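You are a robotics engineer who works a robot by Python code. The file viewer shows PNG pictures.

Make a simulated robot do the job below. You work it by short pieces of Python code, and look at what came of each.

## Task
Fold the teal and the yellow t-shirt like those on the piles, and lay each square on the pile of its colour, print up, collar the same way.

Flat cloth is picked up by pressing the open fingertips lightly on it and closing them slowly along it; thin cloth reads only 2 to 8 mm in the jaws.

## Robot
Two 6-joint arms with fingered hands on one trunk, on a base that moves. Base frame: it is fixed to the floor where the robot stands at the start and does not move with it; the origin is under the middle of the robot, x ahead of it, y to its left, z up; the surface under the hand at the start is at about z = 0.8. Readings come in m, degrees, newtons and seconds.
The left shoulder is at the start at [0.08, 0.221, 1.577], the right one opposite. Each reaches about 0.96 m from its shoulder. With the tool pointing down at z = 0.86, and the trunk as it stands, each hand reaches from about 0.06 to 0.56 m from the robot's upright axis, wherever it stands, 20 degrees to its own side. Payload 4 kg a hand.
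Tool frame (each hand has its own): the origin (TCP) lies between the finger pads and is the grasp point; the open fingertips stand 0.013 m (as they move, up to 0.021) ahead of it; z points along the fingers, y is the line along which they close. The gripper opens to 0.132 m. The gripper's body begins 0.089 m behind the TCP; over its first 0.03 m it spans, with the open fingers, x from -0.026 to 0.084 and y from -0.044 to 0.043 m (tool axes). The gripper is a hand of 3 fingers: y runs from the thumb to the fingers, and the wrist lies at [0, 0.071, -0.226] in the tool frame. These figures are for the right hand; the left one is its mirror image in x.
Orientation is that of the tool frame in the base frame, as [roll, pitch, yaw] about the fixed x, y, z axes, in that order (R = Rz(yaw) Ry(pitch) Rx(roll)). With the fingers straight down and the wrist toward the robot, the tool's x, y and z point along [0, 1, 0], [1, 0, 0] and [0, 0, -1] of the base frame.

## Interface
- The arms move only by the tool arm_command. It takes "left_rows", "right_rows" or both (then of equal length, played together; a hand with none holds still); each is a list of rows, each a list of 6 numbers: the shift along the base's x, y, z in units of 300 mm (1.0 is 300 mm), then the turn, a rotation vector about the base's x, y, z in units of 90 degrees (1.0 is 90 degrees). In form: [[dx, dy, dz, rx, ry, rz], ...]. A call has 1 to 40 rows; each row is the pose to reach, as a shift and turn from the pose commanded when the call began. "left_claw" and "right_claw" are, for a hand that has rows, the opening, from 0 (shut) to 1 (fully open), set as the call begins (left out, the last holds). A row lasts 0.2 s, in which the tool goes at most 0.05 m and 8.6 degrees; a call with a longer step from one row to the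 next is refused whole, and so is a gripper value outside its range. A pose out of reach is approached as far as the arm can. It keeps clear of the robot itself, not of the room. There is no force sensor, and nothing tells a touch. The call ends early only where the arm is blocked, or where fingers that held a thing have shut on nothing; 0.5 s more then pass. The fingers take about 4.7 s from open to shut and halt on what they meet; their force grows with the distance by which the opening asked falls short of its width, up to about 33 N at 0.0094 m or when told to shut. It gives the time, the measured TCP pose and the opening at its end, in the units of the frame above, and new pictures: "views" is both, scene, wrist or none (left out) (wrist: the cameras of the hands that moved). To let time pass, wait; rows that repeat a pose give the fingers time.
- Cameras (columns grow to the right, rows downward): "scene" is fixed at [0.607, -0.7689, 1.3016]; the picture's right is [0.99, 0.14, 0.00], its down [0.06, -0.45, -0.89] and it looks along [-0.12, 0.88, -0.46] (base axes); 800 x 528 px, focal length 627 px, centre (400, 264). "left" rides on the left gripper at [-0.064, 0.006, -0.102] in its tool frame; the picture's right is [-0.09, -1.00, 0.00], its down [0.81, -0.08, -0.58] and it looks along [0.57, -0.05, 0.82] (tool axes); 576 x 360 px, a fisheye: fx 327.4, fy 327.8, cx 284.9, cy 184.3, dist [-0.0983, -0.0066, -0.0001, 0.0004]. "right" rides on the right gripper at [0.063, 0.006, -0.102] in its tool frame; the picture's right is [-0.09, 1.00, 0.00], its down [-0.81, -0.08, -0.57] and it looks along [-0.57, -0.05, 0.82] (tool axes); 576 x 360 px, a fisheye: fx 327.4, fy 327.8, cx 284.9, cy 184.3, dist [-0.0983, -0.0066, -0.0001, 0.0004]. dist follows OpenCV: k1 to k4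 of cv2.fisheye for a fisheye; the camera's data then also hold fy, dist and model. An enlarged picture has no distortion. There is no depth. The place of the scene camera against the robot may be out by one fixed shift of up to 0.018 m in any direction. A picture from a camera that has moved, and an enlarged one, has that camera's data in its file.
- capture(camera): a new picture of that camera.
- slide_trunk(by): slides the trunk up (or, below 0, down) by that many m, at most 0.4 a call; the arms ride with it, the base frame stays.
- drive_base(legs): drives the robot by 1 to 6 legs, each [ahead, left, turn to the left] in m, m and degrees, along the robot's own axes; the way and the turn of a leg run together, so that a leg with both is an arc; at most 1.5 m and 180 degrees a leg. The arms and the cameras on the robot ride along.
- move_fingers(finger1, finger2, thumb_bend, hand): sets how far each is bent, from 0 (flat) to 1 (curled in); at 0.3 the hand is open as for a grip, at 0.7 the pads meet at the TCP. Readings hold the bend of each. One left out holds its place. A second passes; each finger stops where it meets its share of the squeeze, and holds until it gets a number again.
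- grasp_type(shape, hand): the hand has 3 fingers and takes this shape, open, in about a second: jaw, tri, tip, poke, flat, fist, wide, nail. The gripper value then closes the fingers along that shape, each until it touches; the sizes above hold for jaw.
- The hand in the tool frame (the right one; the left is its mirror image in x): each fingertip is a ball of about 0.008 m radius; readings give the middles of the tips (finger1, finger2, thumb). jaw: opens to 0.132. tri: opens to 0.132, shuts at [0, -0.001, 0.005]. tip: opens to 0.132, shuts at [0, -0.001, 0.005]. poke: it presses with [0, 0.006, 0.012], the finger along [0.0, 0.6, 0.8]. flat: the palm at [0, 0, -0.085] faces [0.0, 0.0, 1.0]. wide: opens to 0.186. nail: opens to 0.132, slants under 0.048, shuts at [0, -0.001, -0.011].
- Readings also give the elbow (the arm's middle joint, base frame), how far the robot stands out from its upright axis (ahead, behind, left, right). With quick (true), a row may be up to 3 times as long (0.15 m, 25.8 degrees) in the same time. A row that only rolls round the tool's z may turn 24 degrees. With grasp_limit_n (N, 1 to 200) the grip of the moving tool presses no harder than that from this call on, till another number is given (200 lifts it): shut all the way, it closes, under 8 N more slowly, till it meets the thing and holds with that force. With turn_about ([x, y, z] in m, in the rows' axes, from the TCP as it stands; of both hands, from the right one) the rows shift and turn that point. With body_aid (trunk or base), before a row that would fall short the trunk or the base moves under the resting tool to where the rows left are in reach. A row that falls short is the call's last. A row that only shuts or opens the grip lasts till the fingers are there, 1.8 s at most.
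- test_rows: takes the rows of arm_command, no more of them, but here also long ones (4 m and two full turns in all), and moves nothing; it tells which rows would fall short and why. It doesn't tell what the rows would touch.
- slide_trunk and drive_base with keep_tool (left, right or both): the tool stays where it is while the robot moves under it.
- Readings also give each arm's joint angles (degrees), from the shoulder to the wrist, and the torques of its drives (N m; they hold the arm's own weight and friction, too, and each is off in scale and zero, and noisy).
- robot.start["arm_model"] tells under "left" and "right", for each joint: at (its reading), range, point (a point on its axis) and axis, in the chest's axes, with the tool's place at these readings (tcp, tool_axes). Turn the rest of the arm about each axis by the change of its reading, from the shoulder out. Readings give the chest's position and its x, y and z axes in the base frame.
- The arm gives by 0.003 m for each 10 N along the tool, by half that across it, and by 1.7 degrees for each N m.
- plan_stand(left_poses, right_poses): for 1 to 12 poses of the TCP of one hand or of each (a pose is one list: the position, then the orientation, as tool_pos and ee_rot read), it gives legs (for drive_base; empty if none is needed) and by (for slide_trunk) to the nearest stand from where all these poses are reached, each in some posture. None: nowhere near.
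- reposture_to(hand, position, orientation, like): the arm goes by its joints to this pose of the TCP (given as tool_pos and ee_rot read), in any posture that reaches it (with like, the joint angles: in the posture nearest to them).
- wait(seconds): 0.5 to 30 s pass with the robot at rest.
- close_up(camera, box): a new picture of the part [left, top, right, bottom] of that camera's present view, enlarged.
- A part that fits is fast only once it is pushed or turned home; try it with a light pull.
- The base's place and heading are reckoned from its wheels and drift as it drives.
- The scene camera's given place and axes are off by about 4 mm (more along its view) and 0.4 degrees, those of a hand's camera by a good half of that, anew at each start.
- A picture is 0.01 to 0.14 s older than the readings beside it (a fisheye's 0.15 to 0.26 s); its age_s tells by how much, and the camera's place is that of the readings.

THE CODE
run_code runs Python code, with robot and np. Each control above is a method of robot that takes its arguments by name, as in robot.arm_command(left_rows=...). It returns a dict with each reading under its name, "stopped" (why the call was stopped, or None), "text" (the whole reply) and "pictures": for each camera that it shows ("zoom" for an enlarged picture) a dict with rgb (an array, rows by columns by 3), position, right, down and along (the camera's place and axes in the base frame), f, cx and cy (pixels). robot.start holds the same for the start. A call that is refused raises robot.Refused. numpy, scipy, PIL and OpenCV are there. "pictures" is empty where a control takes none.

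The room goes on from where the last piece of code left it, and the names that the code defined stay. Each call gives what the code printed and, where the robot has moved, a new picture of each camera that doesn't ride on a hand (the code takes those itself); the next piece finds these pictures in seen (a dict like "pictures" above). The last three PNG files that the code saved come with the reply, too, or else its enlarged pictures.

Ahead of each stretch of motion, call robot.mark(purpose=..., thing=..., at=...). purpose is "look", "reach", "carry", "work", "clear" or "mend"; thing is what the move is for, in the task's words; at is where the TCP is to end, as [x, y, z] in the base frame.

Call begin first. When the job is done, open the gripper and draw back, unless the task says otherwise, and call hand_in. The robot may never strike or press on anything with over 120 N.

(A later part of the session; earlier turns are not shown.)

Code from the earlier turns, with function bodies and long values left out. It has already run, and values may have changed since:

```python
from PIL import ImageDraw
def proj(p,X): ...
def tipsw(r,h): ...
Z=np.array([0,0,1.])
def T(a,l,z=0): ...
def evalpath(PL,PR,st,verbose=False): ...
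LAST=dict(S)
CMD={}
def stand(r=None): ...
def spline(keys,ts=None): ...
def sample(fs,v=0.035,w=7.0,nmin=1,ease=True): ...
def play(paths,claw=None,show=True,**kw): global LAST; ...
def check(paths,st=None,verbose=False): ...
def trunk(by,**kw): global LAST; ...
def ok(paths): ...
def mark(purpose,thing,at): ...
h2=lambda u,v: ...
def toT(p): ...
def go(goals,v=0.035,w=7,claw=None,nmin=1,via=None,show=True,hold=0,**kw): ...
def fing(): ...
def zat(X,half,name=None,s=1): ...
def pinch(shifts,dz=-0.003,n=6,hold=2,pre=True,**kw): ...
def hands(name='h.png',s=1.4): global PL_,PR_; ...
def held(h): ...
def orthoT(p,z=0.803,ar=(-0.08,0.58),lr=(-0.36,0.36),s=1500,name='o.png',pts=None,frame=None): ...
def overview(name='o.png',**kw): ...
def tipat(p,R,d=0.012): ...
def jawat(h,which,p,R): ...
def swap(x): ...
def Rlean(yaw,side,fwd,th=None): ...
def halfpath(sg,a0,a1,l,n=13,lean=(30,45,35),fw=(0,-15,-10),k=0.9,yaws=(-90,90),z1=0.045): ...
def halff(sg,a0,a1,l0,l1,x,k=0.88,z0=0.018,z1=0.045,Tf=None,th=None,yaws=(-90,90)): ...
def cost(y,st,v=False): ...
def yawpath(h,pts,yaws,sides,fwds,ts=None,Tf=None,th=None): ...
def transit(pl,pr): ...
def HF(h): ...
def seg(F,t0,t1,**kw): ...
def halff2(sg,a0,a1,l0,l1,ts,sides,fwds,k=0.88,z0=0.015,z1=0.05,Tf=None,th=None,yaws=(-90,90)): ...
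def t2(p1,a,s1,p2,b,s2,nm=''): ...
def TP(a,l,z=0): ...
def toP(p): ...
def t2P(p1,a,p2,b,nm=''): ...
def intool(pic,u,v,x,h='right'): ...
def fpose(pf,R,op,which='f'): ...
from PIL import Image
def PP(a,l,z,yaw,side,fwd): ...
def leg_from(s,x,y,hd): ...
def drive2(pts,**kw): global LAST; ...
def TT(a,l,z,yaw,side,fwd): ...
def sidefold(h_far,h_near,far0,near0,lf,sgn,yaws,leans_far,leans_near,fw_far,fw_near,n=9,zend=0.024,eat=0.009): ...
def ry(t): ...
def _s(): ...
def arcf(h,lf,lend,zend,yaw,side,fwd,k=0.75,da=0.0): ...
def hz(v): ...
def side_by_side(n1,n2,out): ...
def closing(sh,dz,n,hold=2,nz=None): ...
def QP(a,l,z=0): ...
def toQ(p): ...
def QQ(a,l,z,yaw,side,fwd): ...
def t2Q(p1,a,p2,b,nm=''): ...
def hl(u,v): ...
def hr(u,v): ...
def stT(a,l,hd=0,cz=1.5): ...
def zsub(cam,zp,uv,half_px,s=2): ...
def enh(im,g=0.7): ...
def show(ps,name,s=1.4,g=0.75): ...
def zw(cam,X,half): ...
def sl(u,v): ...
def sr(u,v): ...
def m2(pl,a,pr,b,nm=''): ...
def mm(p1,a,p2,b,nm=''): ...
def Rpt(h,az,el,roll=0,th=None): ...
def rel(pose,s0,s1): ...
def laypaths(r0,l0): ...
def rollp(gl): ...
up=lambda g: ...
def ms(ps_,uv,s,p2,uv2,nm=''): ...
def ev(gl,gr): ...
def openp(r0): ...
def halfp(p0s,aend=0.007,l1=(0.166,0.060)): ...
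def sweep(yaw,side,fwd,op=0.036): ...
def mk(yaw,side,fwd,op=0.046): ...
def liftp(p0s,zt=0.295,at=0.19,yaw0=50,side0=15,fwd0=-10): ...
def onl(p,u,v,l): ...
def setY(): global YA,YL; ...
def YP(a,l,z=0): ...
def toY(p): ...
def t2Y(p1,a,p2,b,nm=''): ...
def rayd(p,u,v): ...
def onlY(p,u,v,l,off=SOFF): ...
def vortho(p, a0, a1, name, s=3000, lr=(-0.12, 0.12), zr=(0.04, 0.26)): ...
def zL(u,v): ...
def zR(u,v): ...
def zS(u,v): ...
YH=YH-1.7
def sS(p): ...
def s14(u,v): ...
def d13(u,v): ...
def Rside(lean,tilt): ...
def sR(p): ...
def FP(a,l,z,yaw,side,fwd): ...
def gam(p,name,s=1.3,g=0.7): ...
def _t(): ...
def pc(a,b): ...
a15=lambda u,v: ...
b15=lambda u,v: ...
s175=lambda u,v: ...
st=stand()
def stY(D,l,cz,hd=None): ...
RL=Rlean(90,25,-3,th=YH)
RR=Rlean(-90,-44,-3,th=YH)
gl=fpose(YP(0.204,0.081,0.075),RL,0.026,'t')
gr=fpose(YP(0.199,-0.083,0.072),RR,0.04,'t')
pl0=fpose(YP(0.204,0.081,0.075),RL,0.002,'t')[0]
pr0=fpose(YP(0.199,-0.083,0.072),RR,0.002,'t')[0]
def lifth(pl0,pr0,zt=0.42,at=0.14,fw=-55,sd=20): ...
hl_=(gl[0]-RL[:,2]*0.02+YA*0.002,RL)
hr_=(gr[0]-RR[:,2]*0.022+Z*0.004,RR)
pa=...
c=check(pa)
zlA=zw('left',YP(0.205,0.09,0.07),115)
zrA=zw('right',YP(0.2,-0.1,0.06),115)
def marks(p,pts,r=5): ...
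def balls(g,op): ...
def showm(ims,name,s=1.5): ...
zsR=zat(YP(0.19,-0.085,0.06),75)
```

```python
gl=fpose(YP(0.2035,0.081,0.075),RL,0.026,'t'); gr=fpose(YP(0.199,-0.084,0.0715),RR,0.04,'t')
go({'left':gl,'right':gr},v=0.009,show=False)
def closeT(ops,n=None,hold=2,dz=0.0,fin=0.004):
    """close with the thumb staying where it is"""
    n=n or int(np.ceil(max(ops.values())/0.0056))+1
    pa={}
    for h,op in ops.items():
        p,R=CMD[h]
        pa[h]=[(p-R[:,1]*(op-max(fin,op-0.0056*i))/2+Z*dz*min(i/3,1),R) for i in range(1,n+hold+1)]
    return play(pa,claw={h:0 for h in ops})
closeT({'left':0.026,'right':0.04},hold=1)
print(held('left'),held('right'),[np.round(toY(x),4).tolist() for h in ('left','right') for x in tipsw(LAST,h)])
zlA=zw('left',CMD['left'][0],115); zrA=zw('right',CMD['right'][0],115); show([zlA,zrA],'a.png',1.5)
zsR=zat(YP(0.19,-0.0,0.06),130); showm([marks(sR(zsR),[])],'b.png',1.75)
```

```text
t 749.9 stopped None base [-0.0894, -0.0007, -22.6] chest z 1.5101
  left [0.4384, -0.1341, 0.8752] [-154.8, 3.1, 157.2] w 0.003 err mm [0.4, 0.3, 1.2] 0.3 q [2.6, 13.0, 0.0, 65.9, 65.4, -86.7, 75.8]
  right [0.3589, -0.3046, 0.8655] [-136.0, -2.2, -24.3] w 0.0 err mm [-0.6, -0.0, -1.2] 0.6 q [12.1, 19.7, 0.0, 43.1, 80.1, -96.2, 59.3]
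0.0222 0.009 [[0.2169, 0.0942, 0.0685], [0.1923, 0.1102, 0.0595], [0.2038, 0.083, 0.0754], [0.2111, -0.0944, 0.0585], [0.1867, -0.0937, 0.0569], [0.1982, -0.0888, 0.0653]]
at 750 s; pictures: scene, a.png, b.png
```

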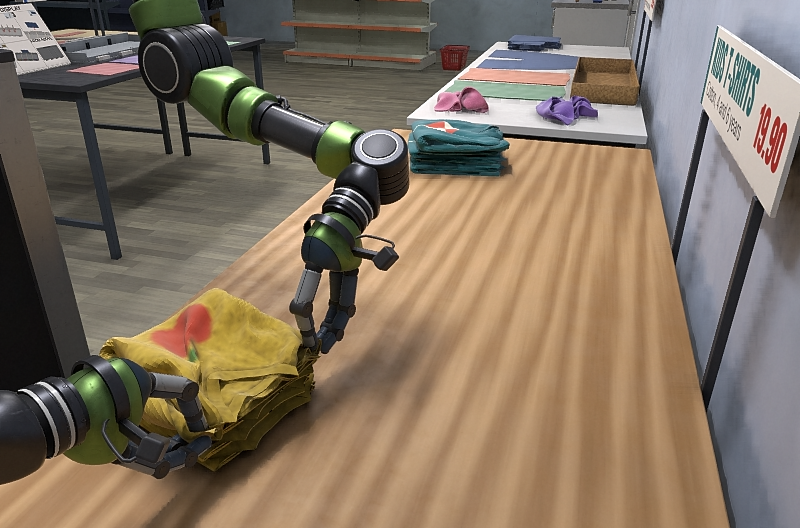

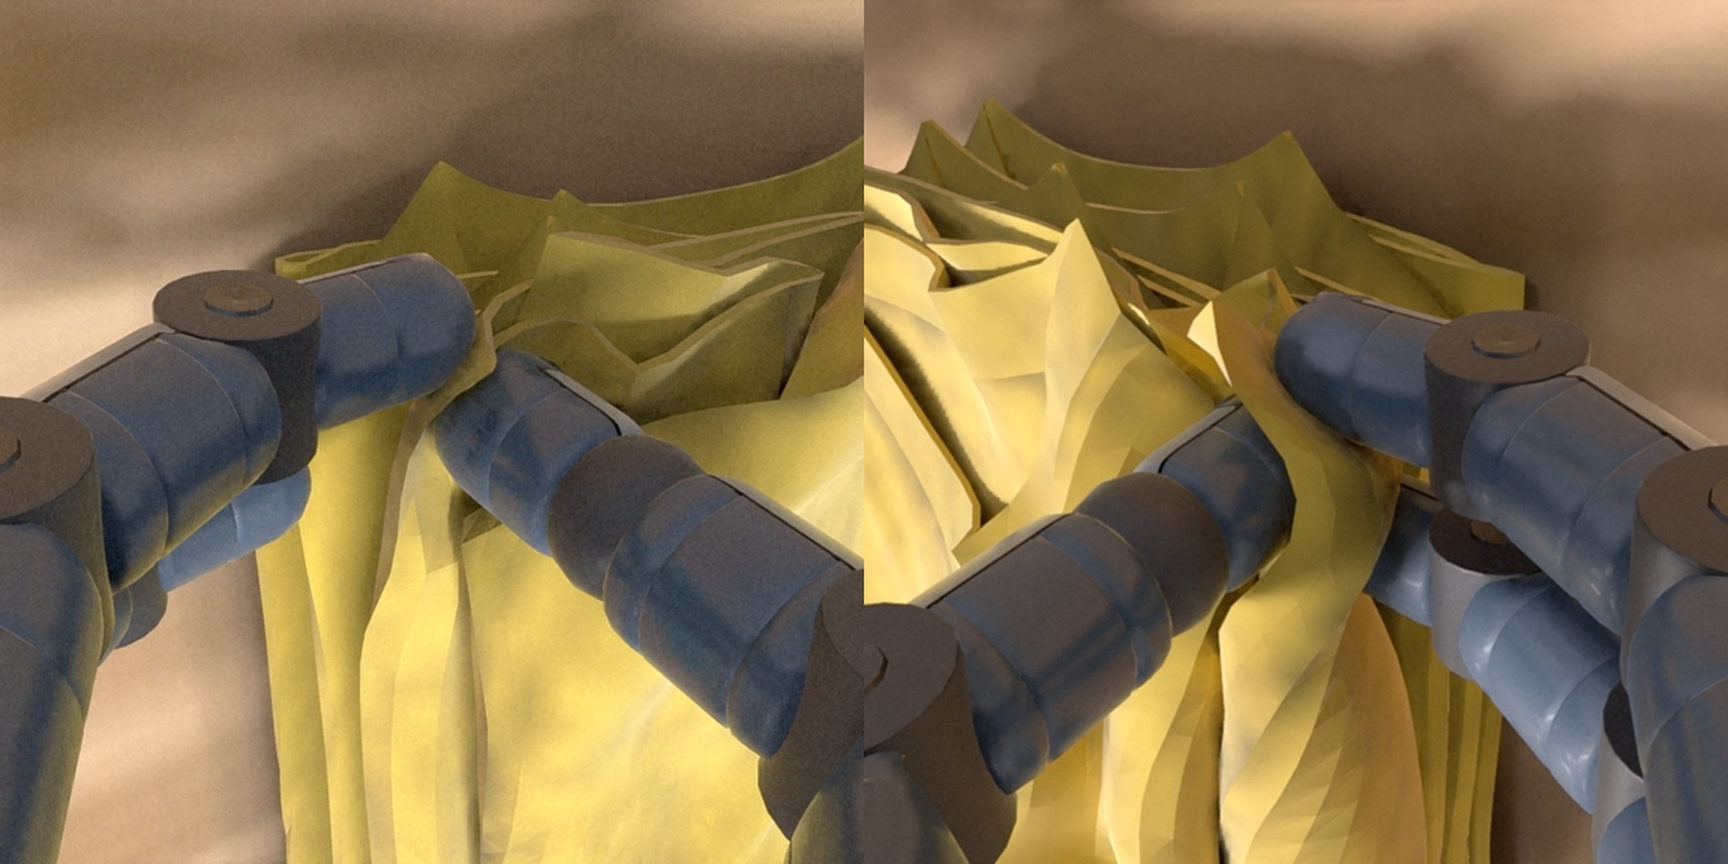

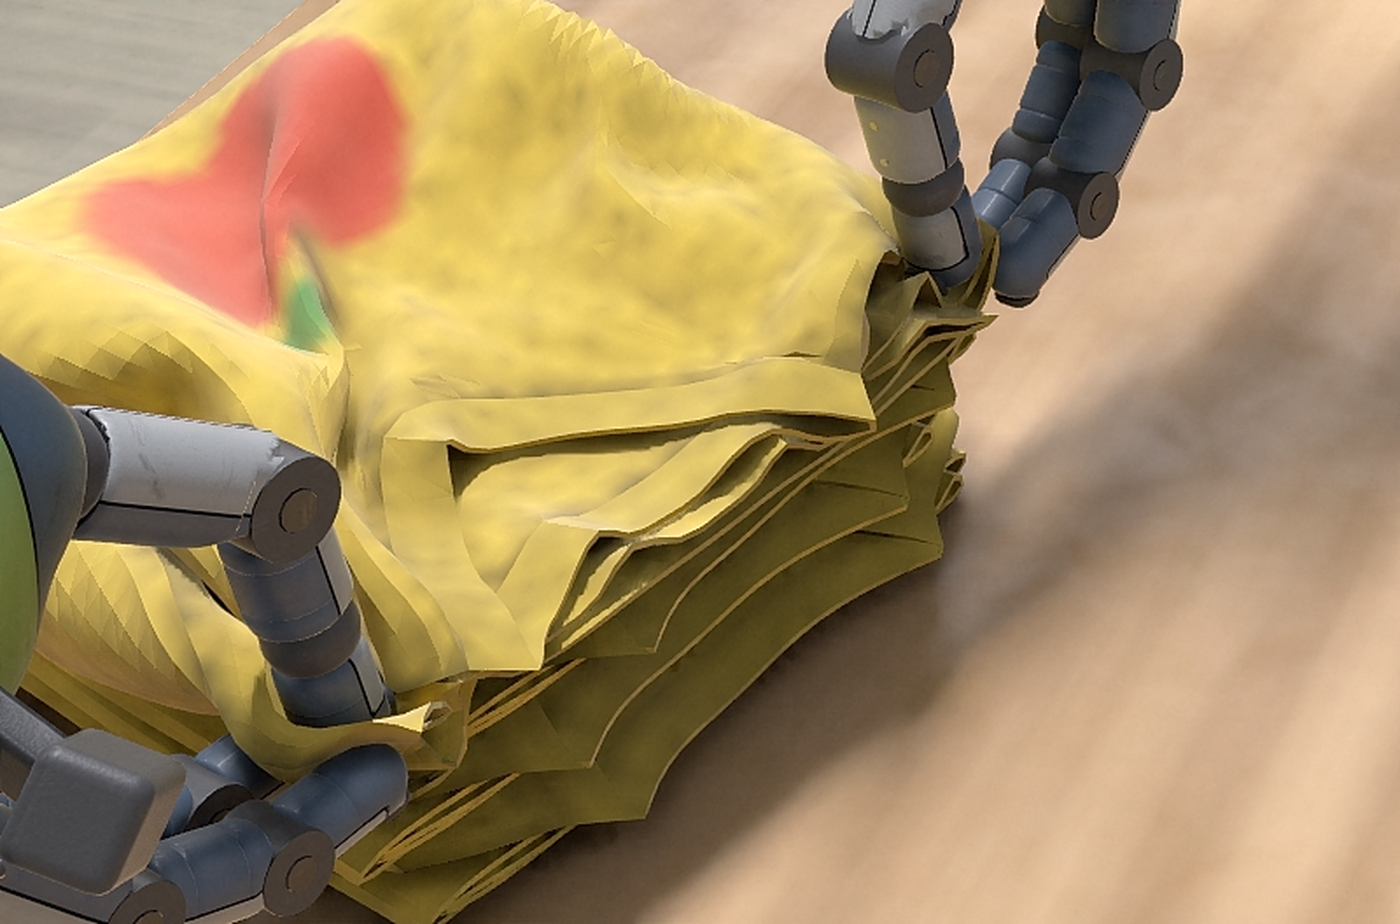

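```python
def lifth(pl0,pr0,zt=0.42,at=0.17,fw=-55,sd=20):
    fl=yawpath('left',[pl0,pl0+Z*0.04-YL*0.002,YP(0.19,0.090,0.20),YP(0.175,0.091,0.32),YP(at,0.091,zt)],[90]*5,[25,25,25,22,sd],[-3,-10,-24,-42,fw],ts=[0,0.12,0.38,0.72,1],th=YH)
    fr=yawpath('right',[pr0,pr0+Z*0.04+YL*0.001,YP(0.19,-0.090,0.20),YP(0.175,-0.091,0.32),YP(at,-0.091,zt)],[-90]*5,[-44,-38,-28,-22,-sd],[-3,-10,-24,-42,fw],ts=[0,0.12,0.38,0.72,1],th=YH)
    return {'left':fl,'right':fr}
FL=lifth(CMD['left'][0],CMD['right'][0])
pa={h:[FL[h](s) for s in (0.01,0.025,0.045,0.065,0.085,0.10)] for h in FL}
c=check(pa); print(c); assert c[0]>2 and ok(pa)
mark('mend','yellow t-shirt: lift it off the pile to refold it',FL['right'](1)[0])
play(pa)
print(held('left'),held('right'),[np.round(toY(x),4).tolist() for h in ('left','right') for x in tipsw(LAST,h)])
zlA=zw('left',CMD['left'][0],115); zrA=zw('right',CMD['right'][0],115); show([zlA,zrA],'a.png',1.5)
zsR=zat(YP(0.19,-0.0,0.08),130); showm([marks(sR(zsR),[])],'b.png',1.75)
```

```text
(np.float64(25.2), np.float64(0.115), np.float64(4.7))
t 751.8 stopped None base [-0.0894, -0.0007, -22.6] chest z 1.5101
  left [0.4374, -0.1364, 0.9072] [-154.6, 8.3, 158.6] w 0.0 err mm [0.0, -0.3, -0.1] 0.4 q [2.4, 8.2, 0.0, 77.4, 65.9, -85.7, 77.8]
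  right [0.3597, -0.3037, 0.899] [-140.8, -7.9, -26.1] w 0.0 err mm [-0.2, 0.2, -0.9] 0.4 q [10.9, 10.3, 0.0, 65.9, 78.2, -93.0, 67.1]
0.0129 0.009 [[0.2165, 0.093, 0.101], [0.1921, 0.0995, 0.0981], [0.2034, 0.0852, 0.1064], [0.2121, -0.0943, 0.0933], [0.188, -0.0929, 0.0892], [0.1988, -0.0877, 0.0983]]
at 752 s; pictures: scene, a.png, b.png
```

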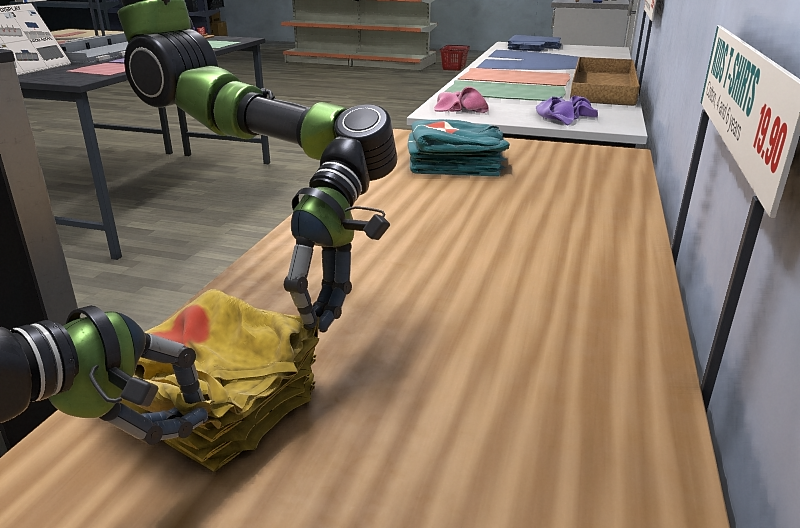

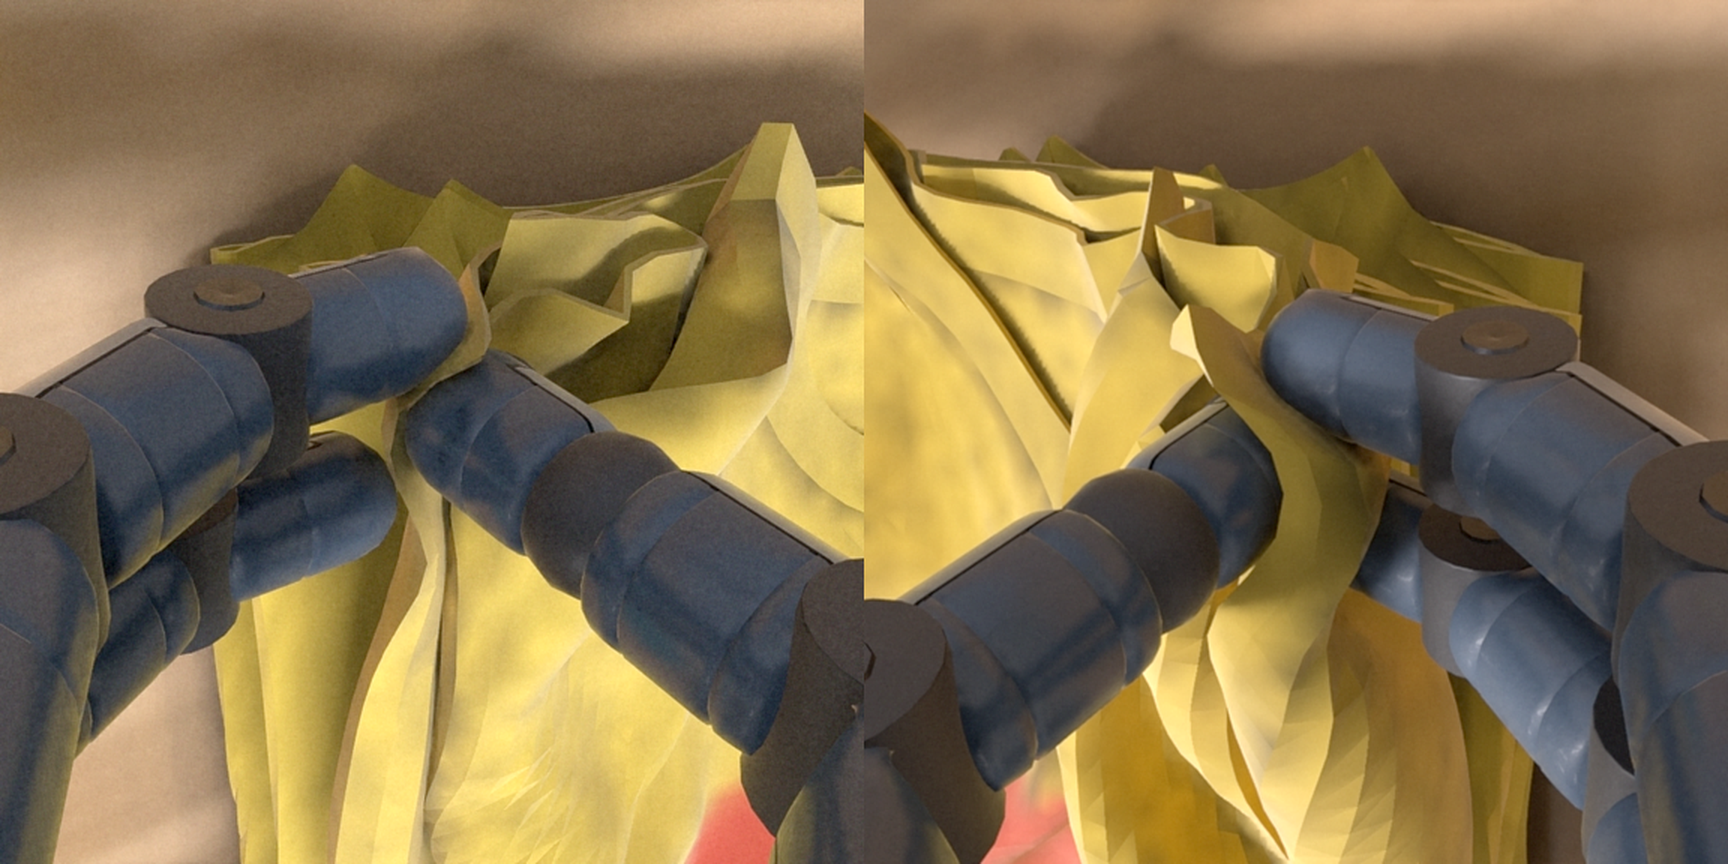

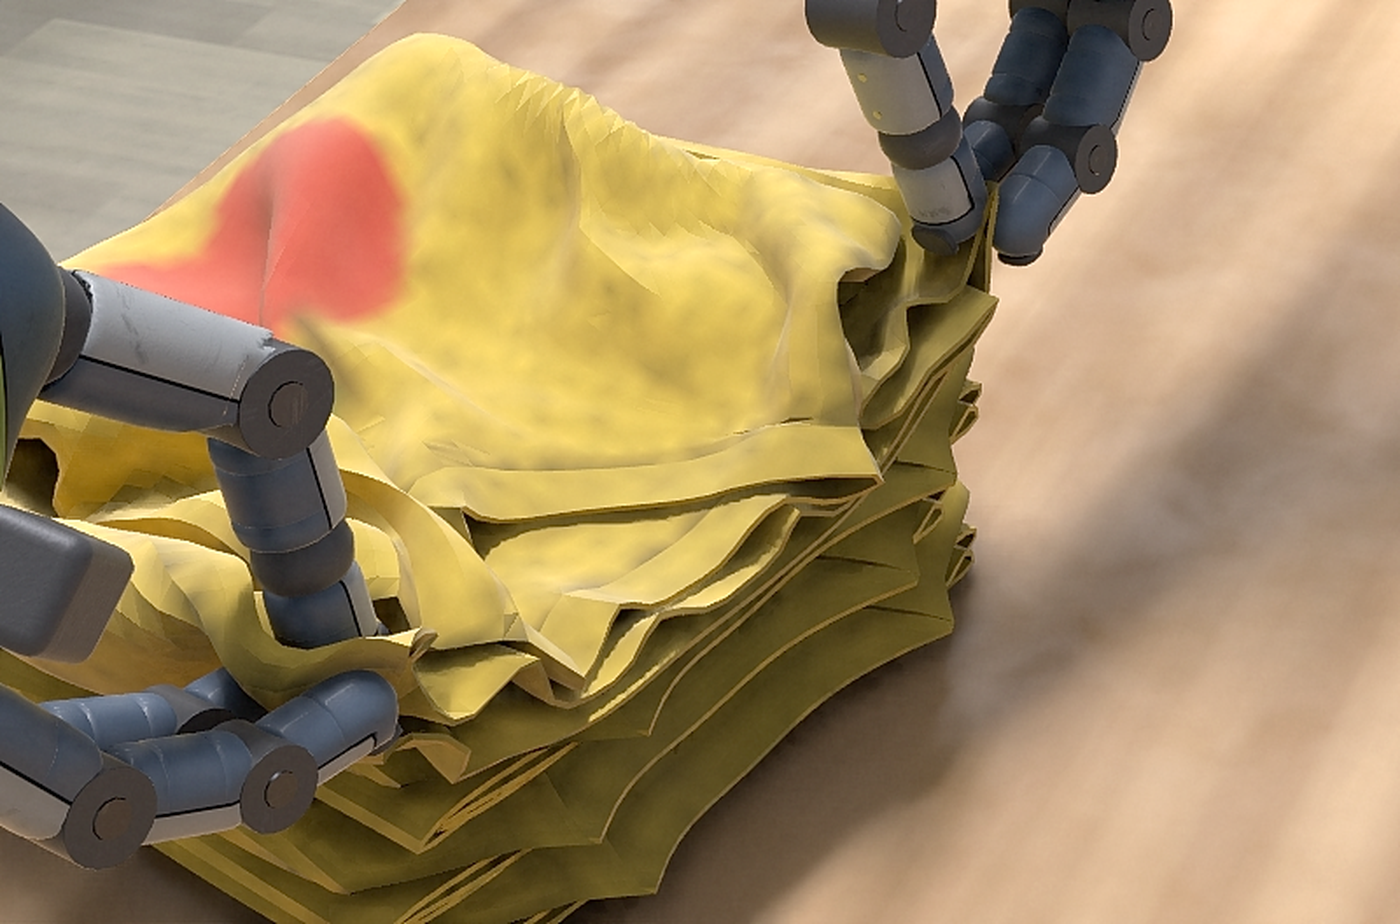

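```python
fl=yawpath('left',[CMD['left'][0],YP(0.195,0.095,0.16),YP(0.175,0.10,0.235)],[90]*3,[25,25,24],[-8.5,-18,-30],th=YH)
fr=yawpath('right',[CMD['right'][0],YP(0.193,-0.095,0.16),YP(0.175,-0.10,0.235)],[-90]*3,[-39,-31,-26],[-8.5,-18,-30],th=YH)
pa=sample({'left':fl,'right':fr},0.022,6); c=check(pa); print(c); assert c[0]>2 and ok(pa)
play(pa); print(held('left'),held('right'))
hands()
zsR=zat(YP(0.12,-0.0,0.15),170); showm([marks(sR(zsR),[])],'b.png',1.75)
```

```text
(np.float64(25.1), np.float64(0.115), np.float64(8.9))
t 754.5 stopped None base [-0.0894, -0.0007, -22.6] chest z 1.5101
  left [0.4141, -0.1162, 1.0347] [-153.7, 28.9, 163.3] w 0.0 err mm [-0.7, 0.1, -0.3] 0.3 q [3.7, -7.3, 0.0, 112.2, 66.3, -82.4, 77.9]
  right [0.3349, -0.2997, 1.0346] [-151.6, -28.5, -30.5] w 0.0 err mm [-0.5, 0.2, -0.4] 0.5 q [8.4, -7.7, 0.0, 111.8, 69.1, -85.1, 76.3]
0.0087 0.0095
at 755 s; pictures: scene, h.png, b.png
```

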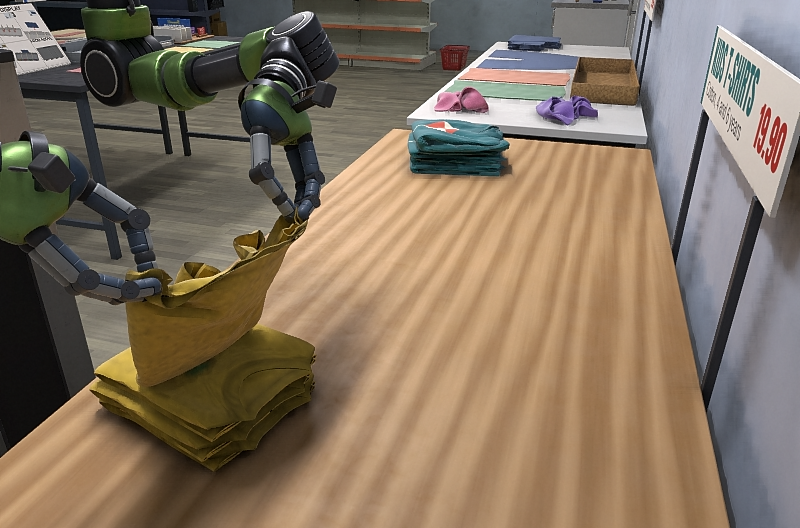

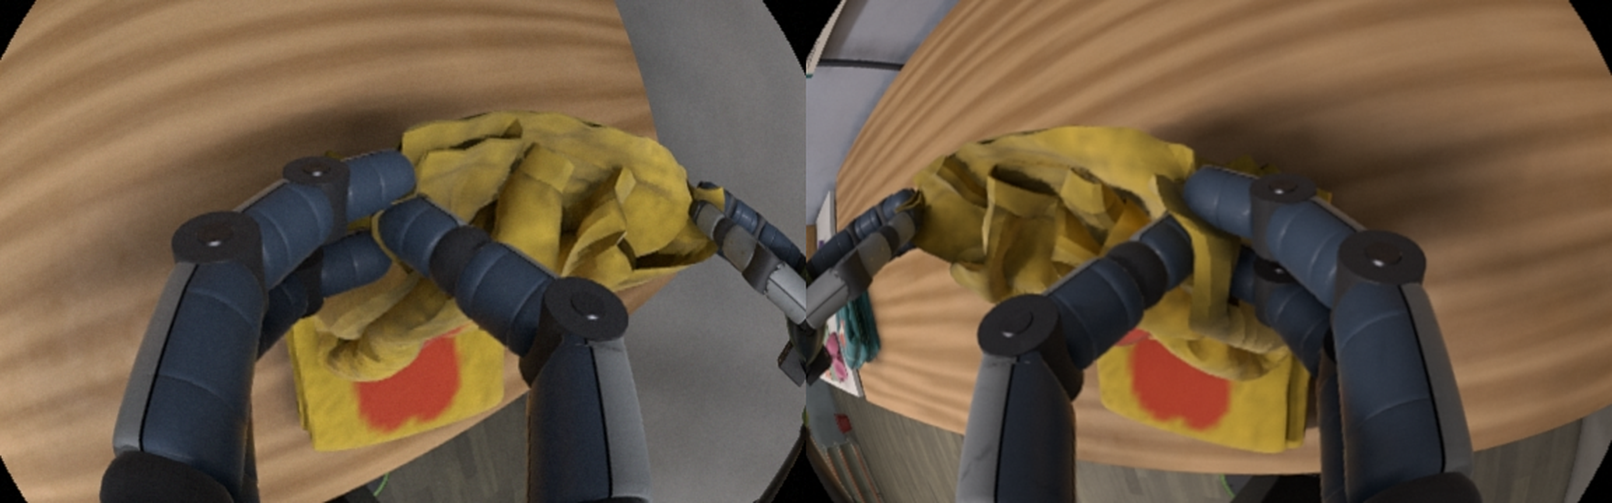

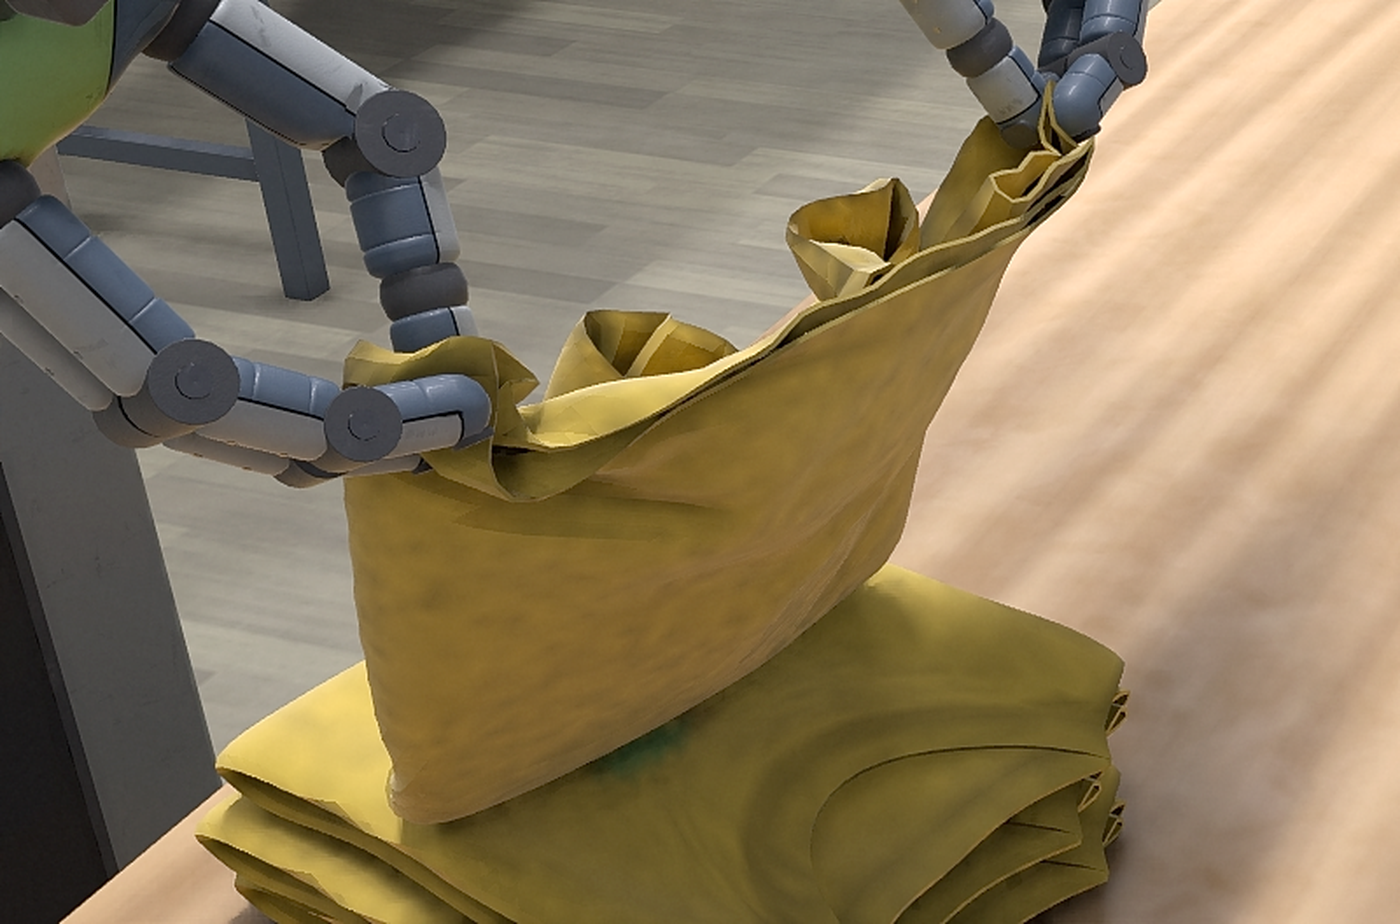

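```python
fl=yawpath('left',[CMD['left'][0],YP(0.125,0.109,0.236),YP(0.07,0.113,0.226)],[90]*3,[24,24,24],[-30,-36,-40],th=YH)
fr=yawpath('right',[CMD['right'][0],YP(0.125,-0.109,0.236),YP(0.07,-0.113,0.226)],[-90]*3,[-26,-26,-26],[-30,-36,-40],th=YH)
pa=sample({'left':fl,'right':fr},0.025,6); c=check(pa); print(c); assert c[0]>2 and ok(pa)
play(pa); print(held('left'),held('right'))
hands()
zsR=zat(YP(0.07,-0.0,0.15),170); showm([marks(sR(zsR),[])],'b.png',1.75)
```

```text
(np.float64(23.4), np.float64(0.135), np.float64(4.6))
right hand would fall short: row 6 (row 6: the arm would meet the robot's body; short by 0.013 m and 1.0 degrees; the last pose is in reach with the trunk moved by 0.05 m; with body_aid the robot looks for a place from which the rows are in reach)
left fingertips at the last pose, as now bent (base frame): [[0.336, -0.065, 1.028], [0.318, -0.055, 1.014], [0.322, -0.066, 1.026]]
right fingertips at the last pose, as now bent (base frame): [[0.244, -0.278, 1.027], [0.23, -0.269, 1.01], [0.237, -0.266, 1.025]]
Traceback (most recent call last):
  File "code386", line 4, in <module>
    pa=sample({'left':fl,'right':fr},0.025,6); c=check(pa); print(c); assert c[0]>2 and ok(pa)
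                                                                             ^^^^^^^^^^^^^^^^^
AssertionError
at 759 s; pictures: scene
```

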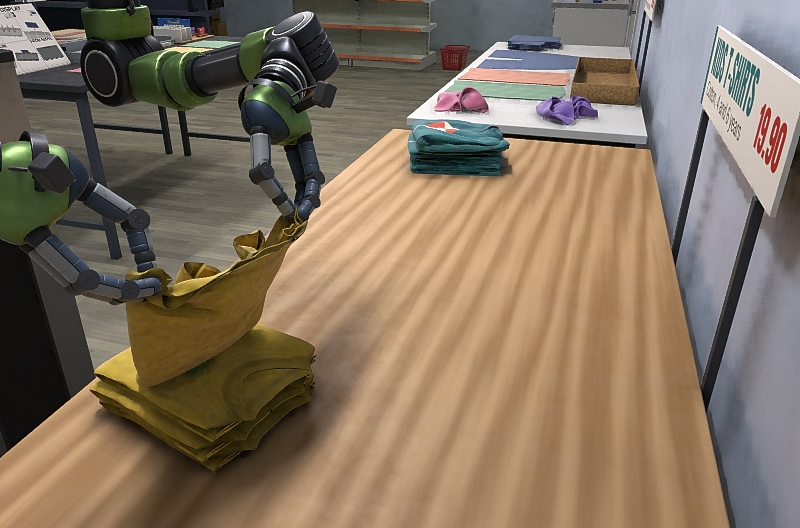

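```python
fl=yawpath('left',[CMD['left'][0],YP(0.125,0.109,0.234),YP(0.075,0.113,0.222)],[90]*3,[24,25,26],[-30,-30,-28],th=YH)
fr=yawpath('right',[CMD['right'][0],YP(0.125,-0.109,0.234),YP(0.075,-0.113,0.222)],[-90]*3,[-26,-27,-28],[-30,-30,-28],th=YH)
pa=sample({'left':fl,'right':fr},0.025,6); c=check(pa); print(c); assert c[0]>2 and ok(pa)
play(pa); print(held('left'),held('right'))
hands()
zsR=zat(YP(0.07,-0.0,0.15),170); showm([marks(sR(zsR),[])],'b.png',1.75)
```

```text
(np.float64(25.3), np.float64(0.134), np.float64(3.1))
t 763.7 stopped None base [-0.0894, -0.0007, -22.6] chest z 1.5101
  left [0.3271, -0.0641, 1.0219] [-152.0, 27.0, 163.7] w 0.0 err mm [-1.1, 0.6, -0.1] 0.3 q [9.9, -21.7, 0.0, 121.8, 69.6, -87.1, 72.9]
  right [0.238, -0.2719, 1.0217] [-149.6, -26.5, -30.5] w 0.0 err mm [-0.4, 0.2, -0.3] 0.4 q [15.8, -21.6, 0.0, 120.7, 72.5, -91.5, 71.1]
0.0087 0.0102
at 764 s; pictures: scene, h.png, b.png
```

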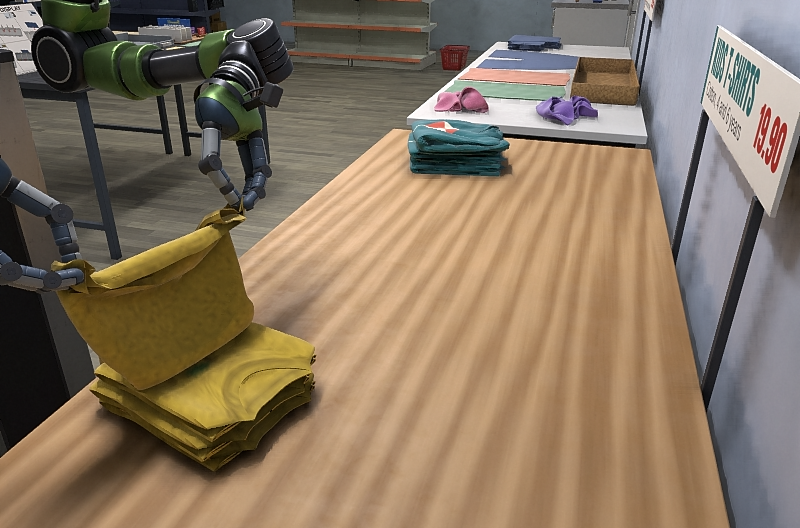

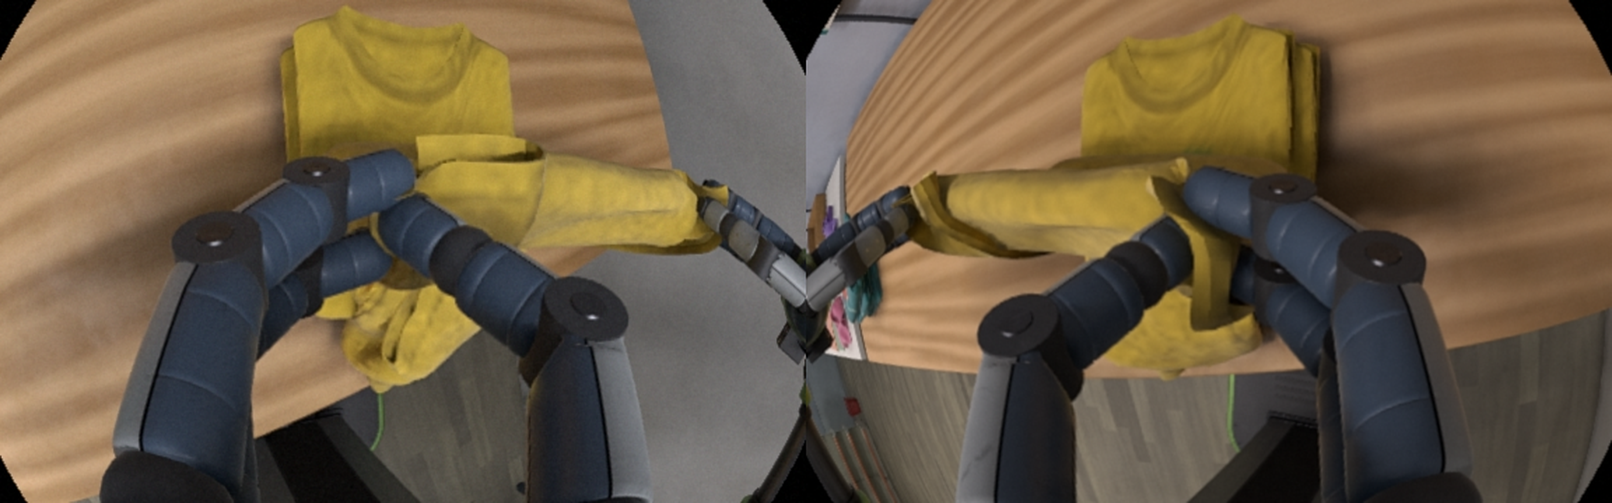

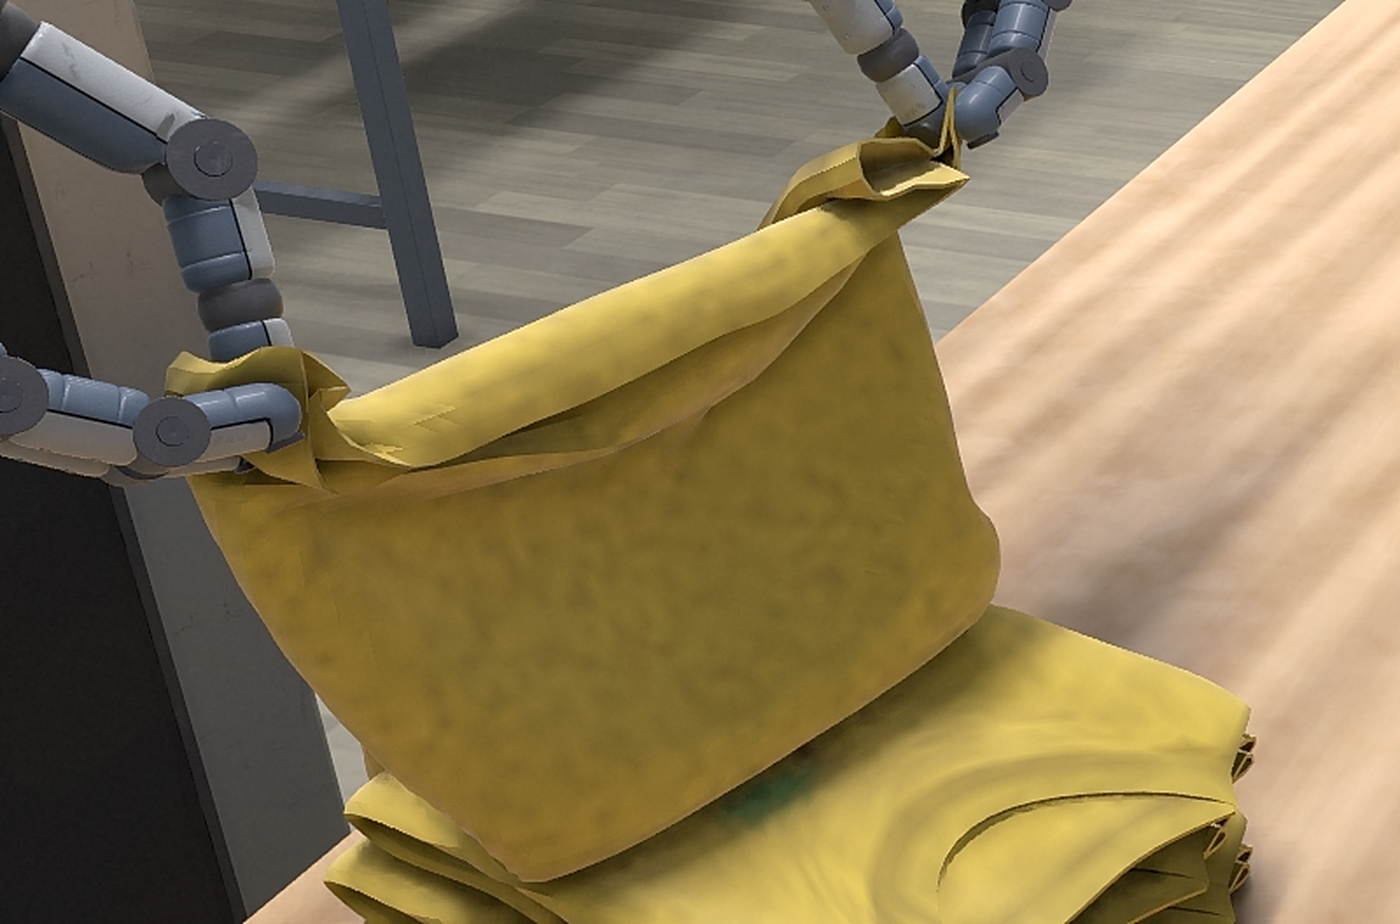

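```python
fl=yawpath('left',[CMD['left'][0],YP(0.105,0.112,0.32),YP(0.17,0.112,0.43)],[90]*3,[26,23,20],[-28,-40,-55],th=YH)
fr=yawpath('right',[CMD['right'][0],YP(0.105,-0.112,0.32),YP(0.17,-0.112,0.43)],[-90]*3,[-28,-24,-20],[-28,-40,-55],th=YH)
pa=sample({'left':fl,'right':fr},0.028,6); c=check(pa); print(c); assert c[0]>2 and ok(pa)
play(pa); print(held('left'),held('right'))
hands()
zsR=zat(YP(0.14,-0.0,0.22),260); showm([marks(sR(zsR),[])],'b.png',1.75)
```

```text
(np.float64(5.7), np.float64(0.154), np.float64(3.9))
t 769.4 stopped None base [-0.0894, -0.0007, -22.6] chest z 1.5101
  left [0.4142, -0.1034, 1.2304] [-150.5, 53.1, 171.6] w 0.0 err mm [-0.8, -0.1, 0.4] 0.3 q [3.3, -9.9, 0.0, 140.5, 62.4, -78.0, 81.6]
  right [0.3256, -0.3083, 1.2293] [-150.6, -53.0, -38.4] w 0.0 err mm [-0.4, 0.6, -0.7] 0.3 q [7.5, -10.8, 0.0, 141.2, 64.1, -79.7, 80.6]
0.0083 0.009
at 770 s; pictures: scene, h.png, b.png
```

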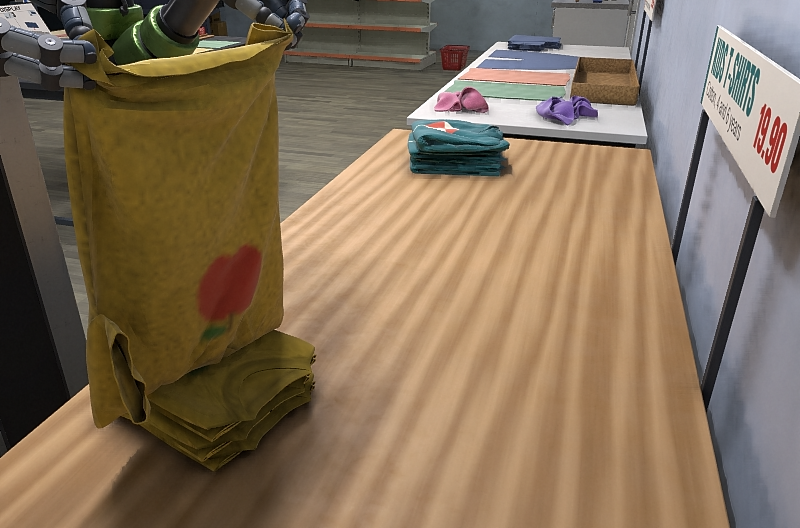

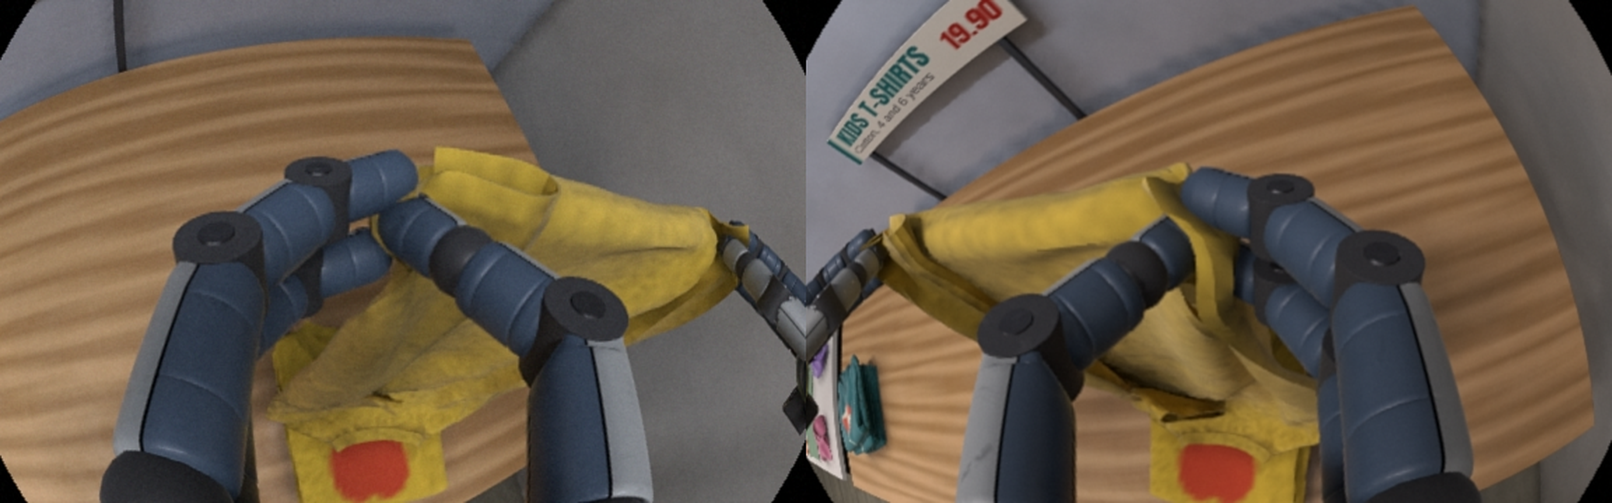

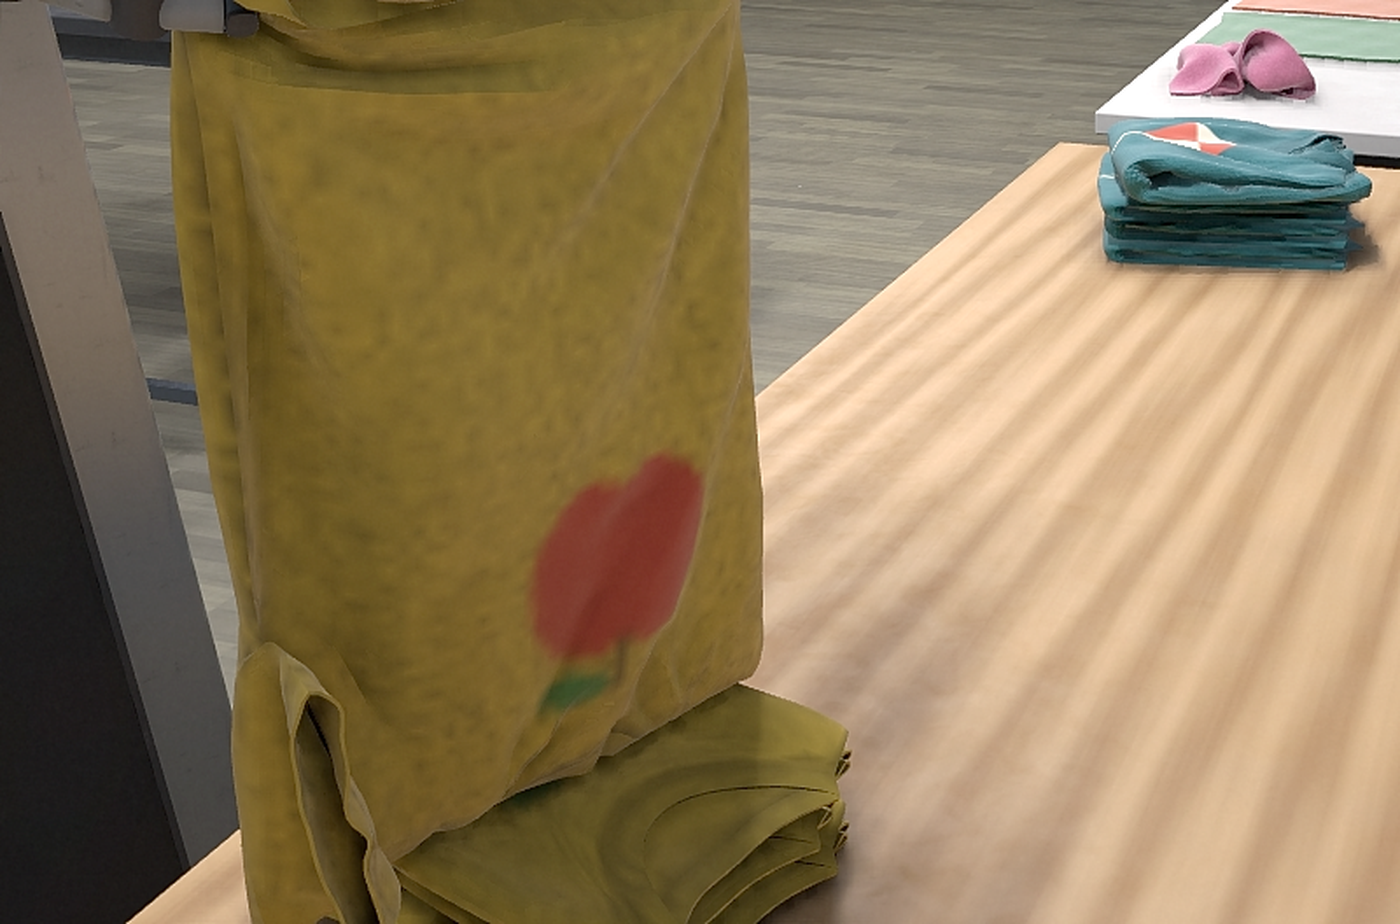

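```python
mark('mend','yellow t-shirt: to the free part of the table',T(-0.145,-0.10,0.265))
drive2([(*stT(-0.39,-0.12)[:2],-13.0),stT(-0.60,0.015)[:3]])
ax=toT([*stand()[:2],0.8]); print(ax,held('left'),held('right'),[toT(CMD[h][0]) for h in CMD])
fs={h:spline([CMD[h],TT(-0.125,ax[1]+s*0.111,0.36,s*90,s*21,-45),TT(-0.145,ax[1]+s*0.111,0.265,s*90,s*23,-38)]) for h,s in (('left',1),('right',-1))}
pa=sample(fs,0.028,7); c=check(pa); print(c); assert c[0]>2 and ok(pa)
play(pa); print(held('left'),held('right'))
hands()
ys=zat(T(-0.12,0.0,0.08),130); Image.fromarray(enh(ys['rgb'],0.7)).resize((1600,1056),Image.LANCZOS).save('a.png')
```

```text
legs [[-0.123, 0.194, 9.6], [-0.215, 0.126, 4.7]]
t 774.2 stopped None base [-0.3362, 0.3854, -8.4] chest z 1.5101
  left [0.177, 0.4126, 1.2292] [-150.5, 53.1, -173.9] w 0.0 err mm [0.0, 0.0, 0.0] 0.0 q [3.4, -10.0, 0.0, 140.4, 62.4, -78.0, 81.4]
  right [0.1428, 0.1916, 1.2286] [-151.0, -53.0, -23.6] w 0.0 err mm [0.0, 0.0, 0.0] 0.0 q [7.5, -10.7, 0.0, 141.1, 64.1, -79.9, 80.5]
[-0.6006  0.0149  0.    ] 0.0089 0.0072 [array([-0.0967,  0.1159,  0.4292]), array([-0.0986, -0.1077,  0.4286])]
(np.float64(6.4), np.float64(0.152), np.float64(3.2))
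t 777.4 stopped None base [-0.3362, 0.3854, -8.4] chest z 1.5101
  left [0.1292, 0.4305, 1.0656] [-153.1, 36.5, -179.2] w 0.0 err mm [-1.4, 1.0, 0.6] 0.3 q [8.4, -18.9, 0.0, 125.1, 68.0, -81.7, 71.3]
  right [0.0979, 0.2102, 1.0656] [-153.0, -36.9, -17.4] w 0.0 err mm [-0.7, 0.4, 0.6] 0.2 q [8.7, -19.2, 0.0, 125.1, 68.2, -81.3, 70.8]
0.0089 0.0072
at 778 s; pictures: scene, h.png, a.png
```

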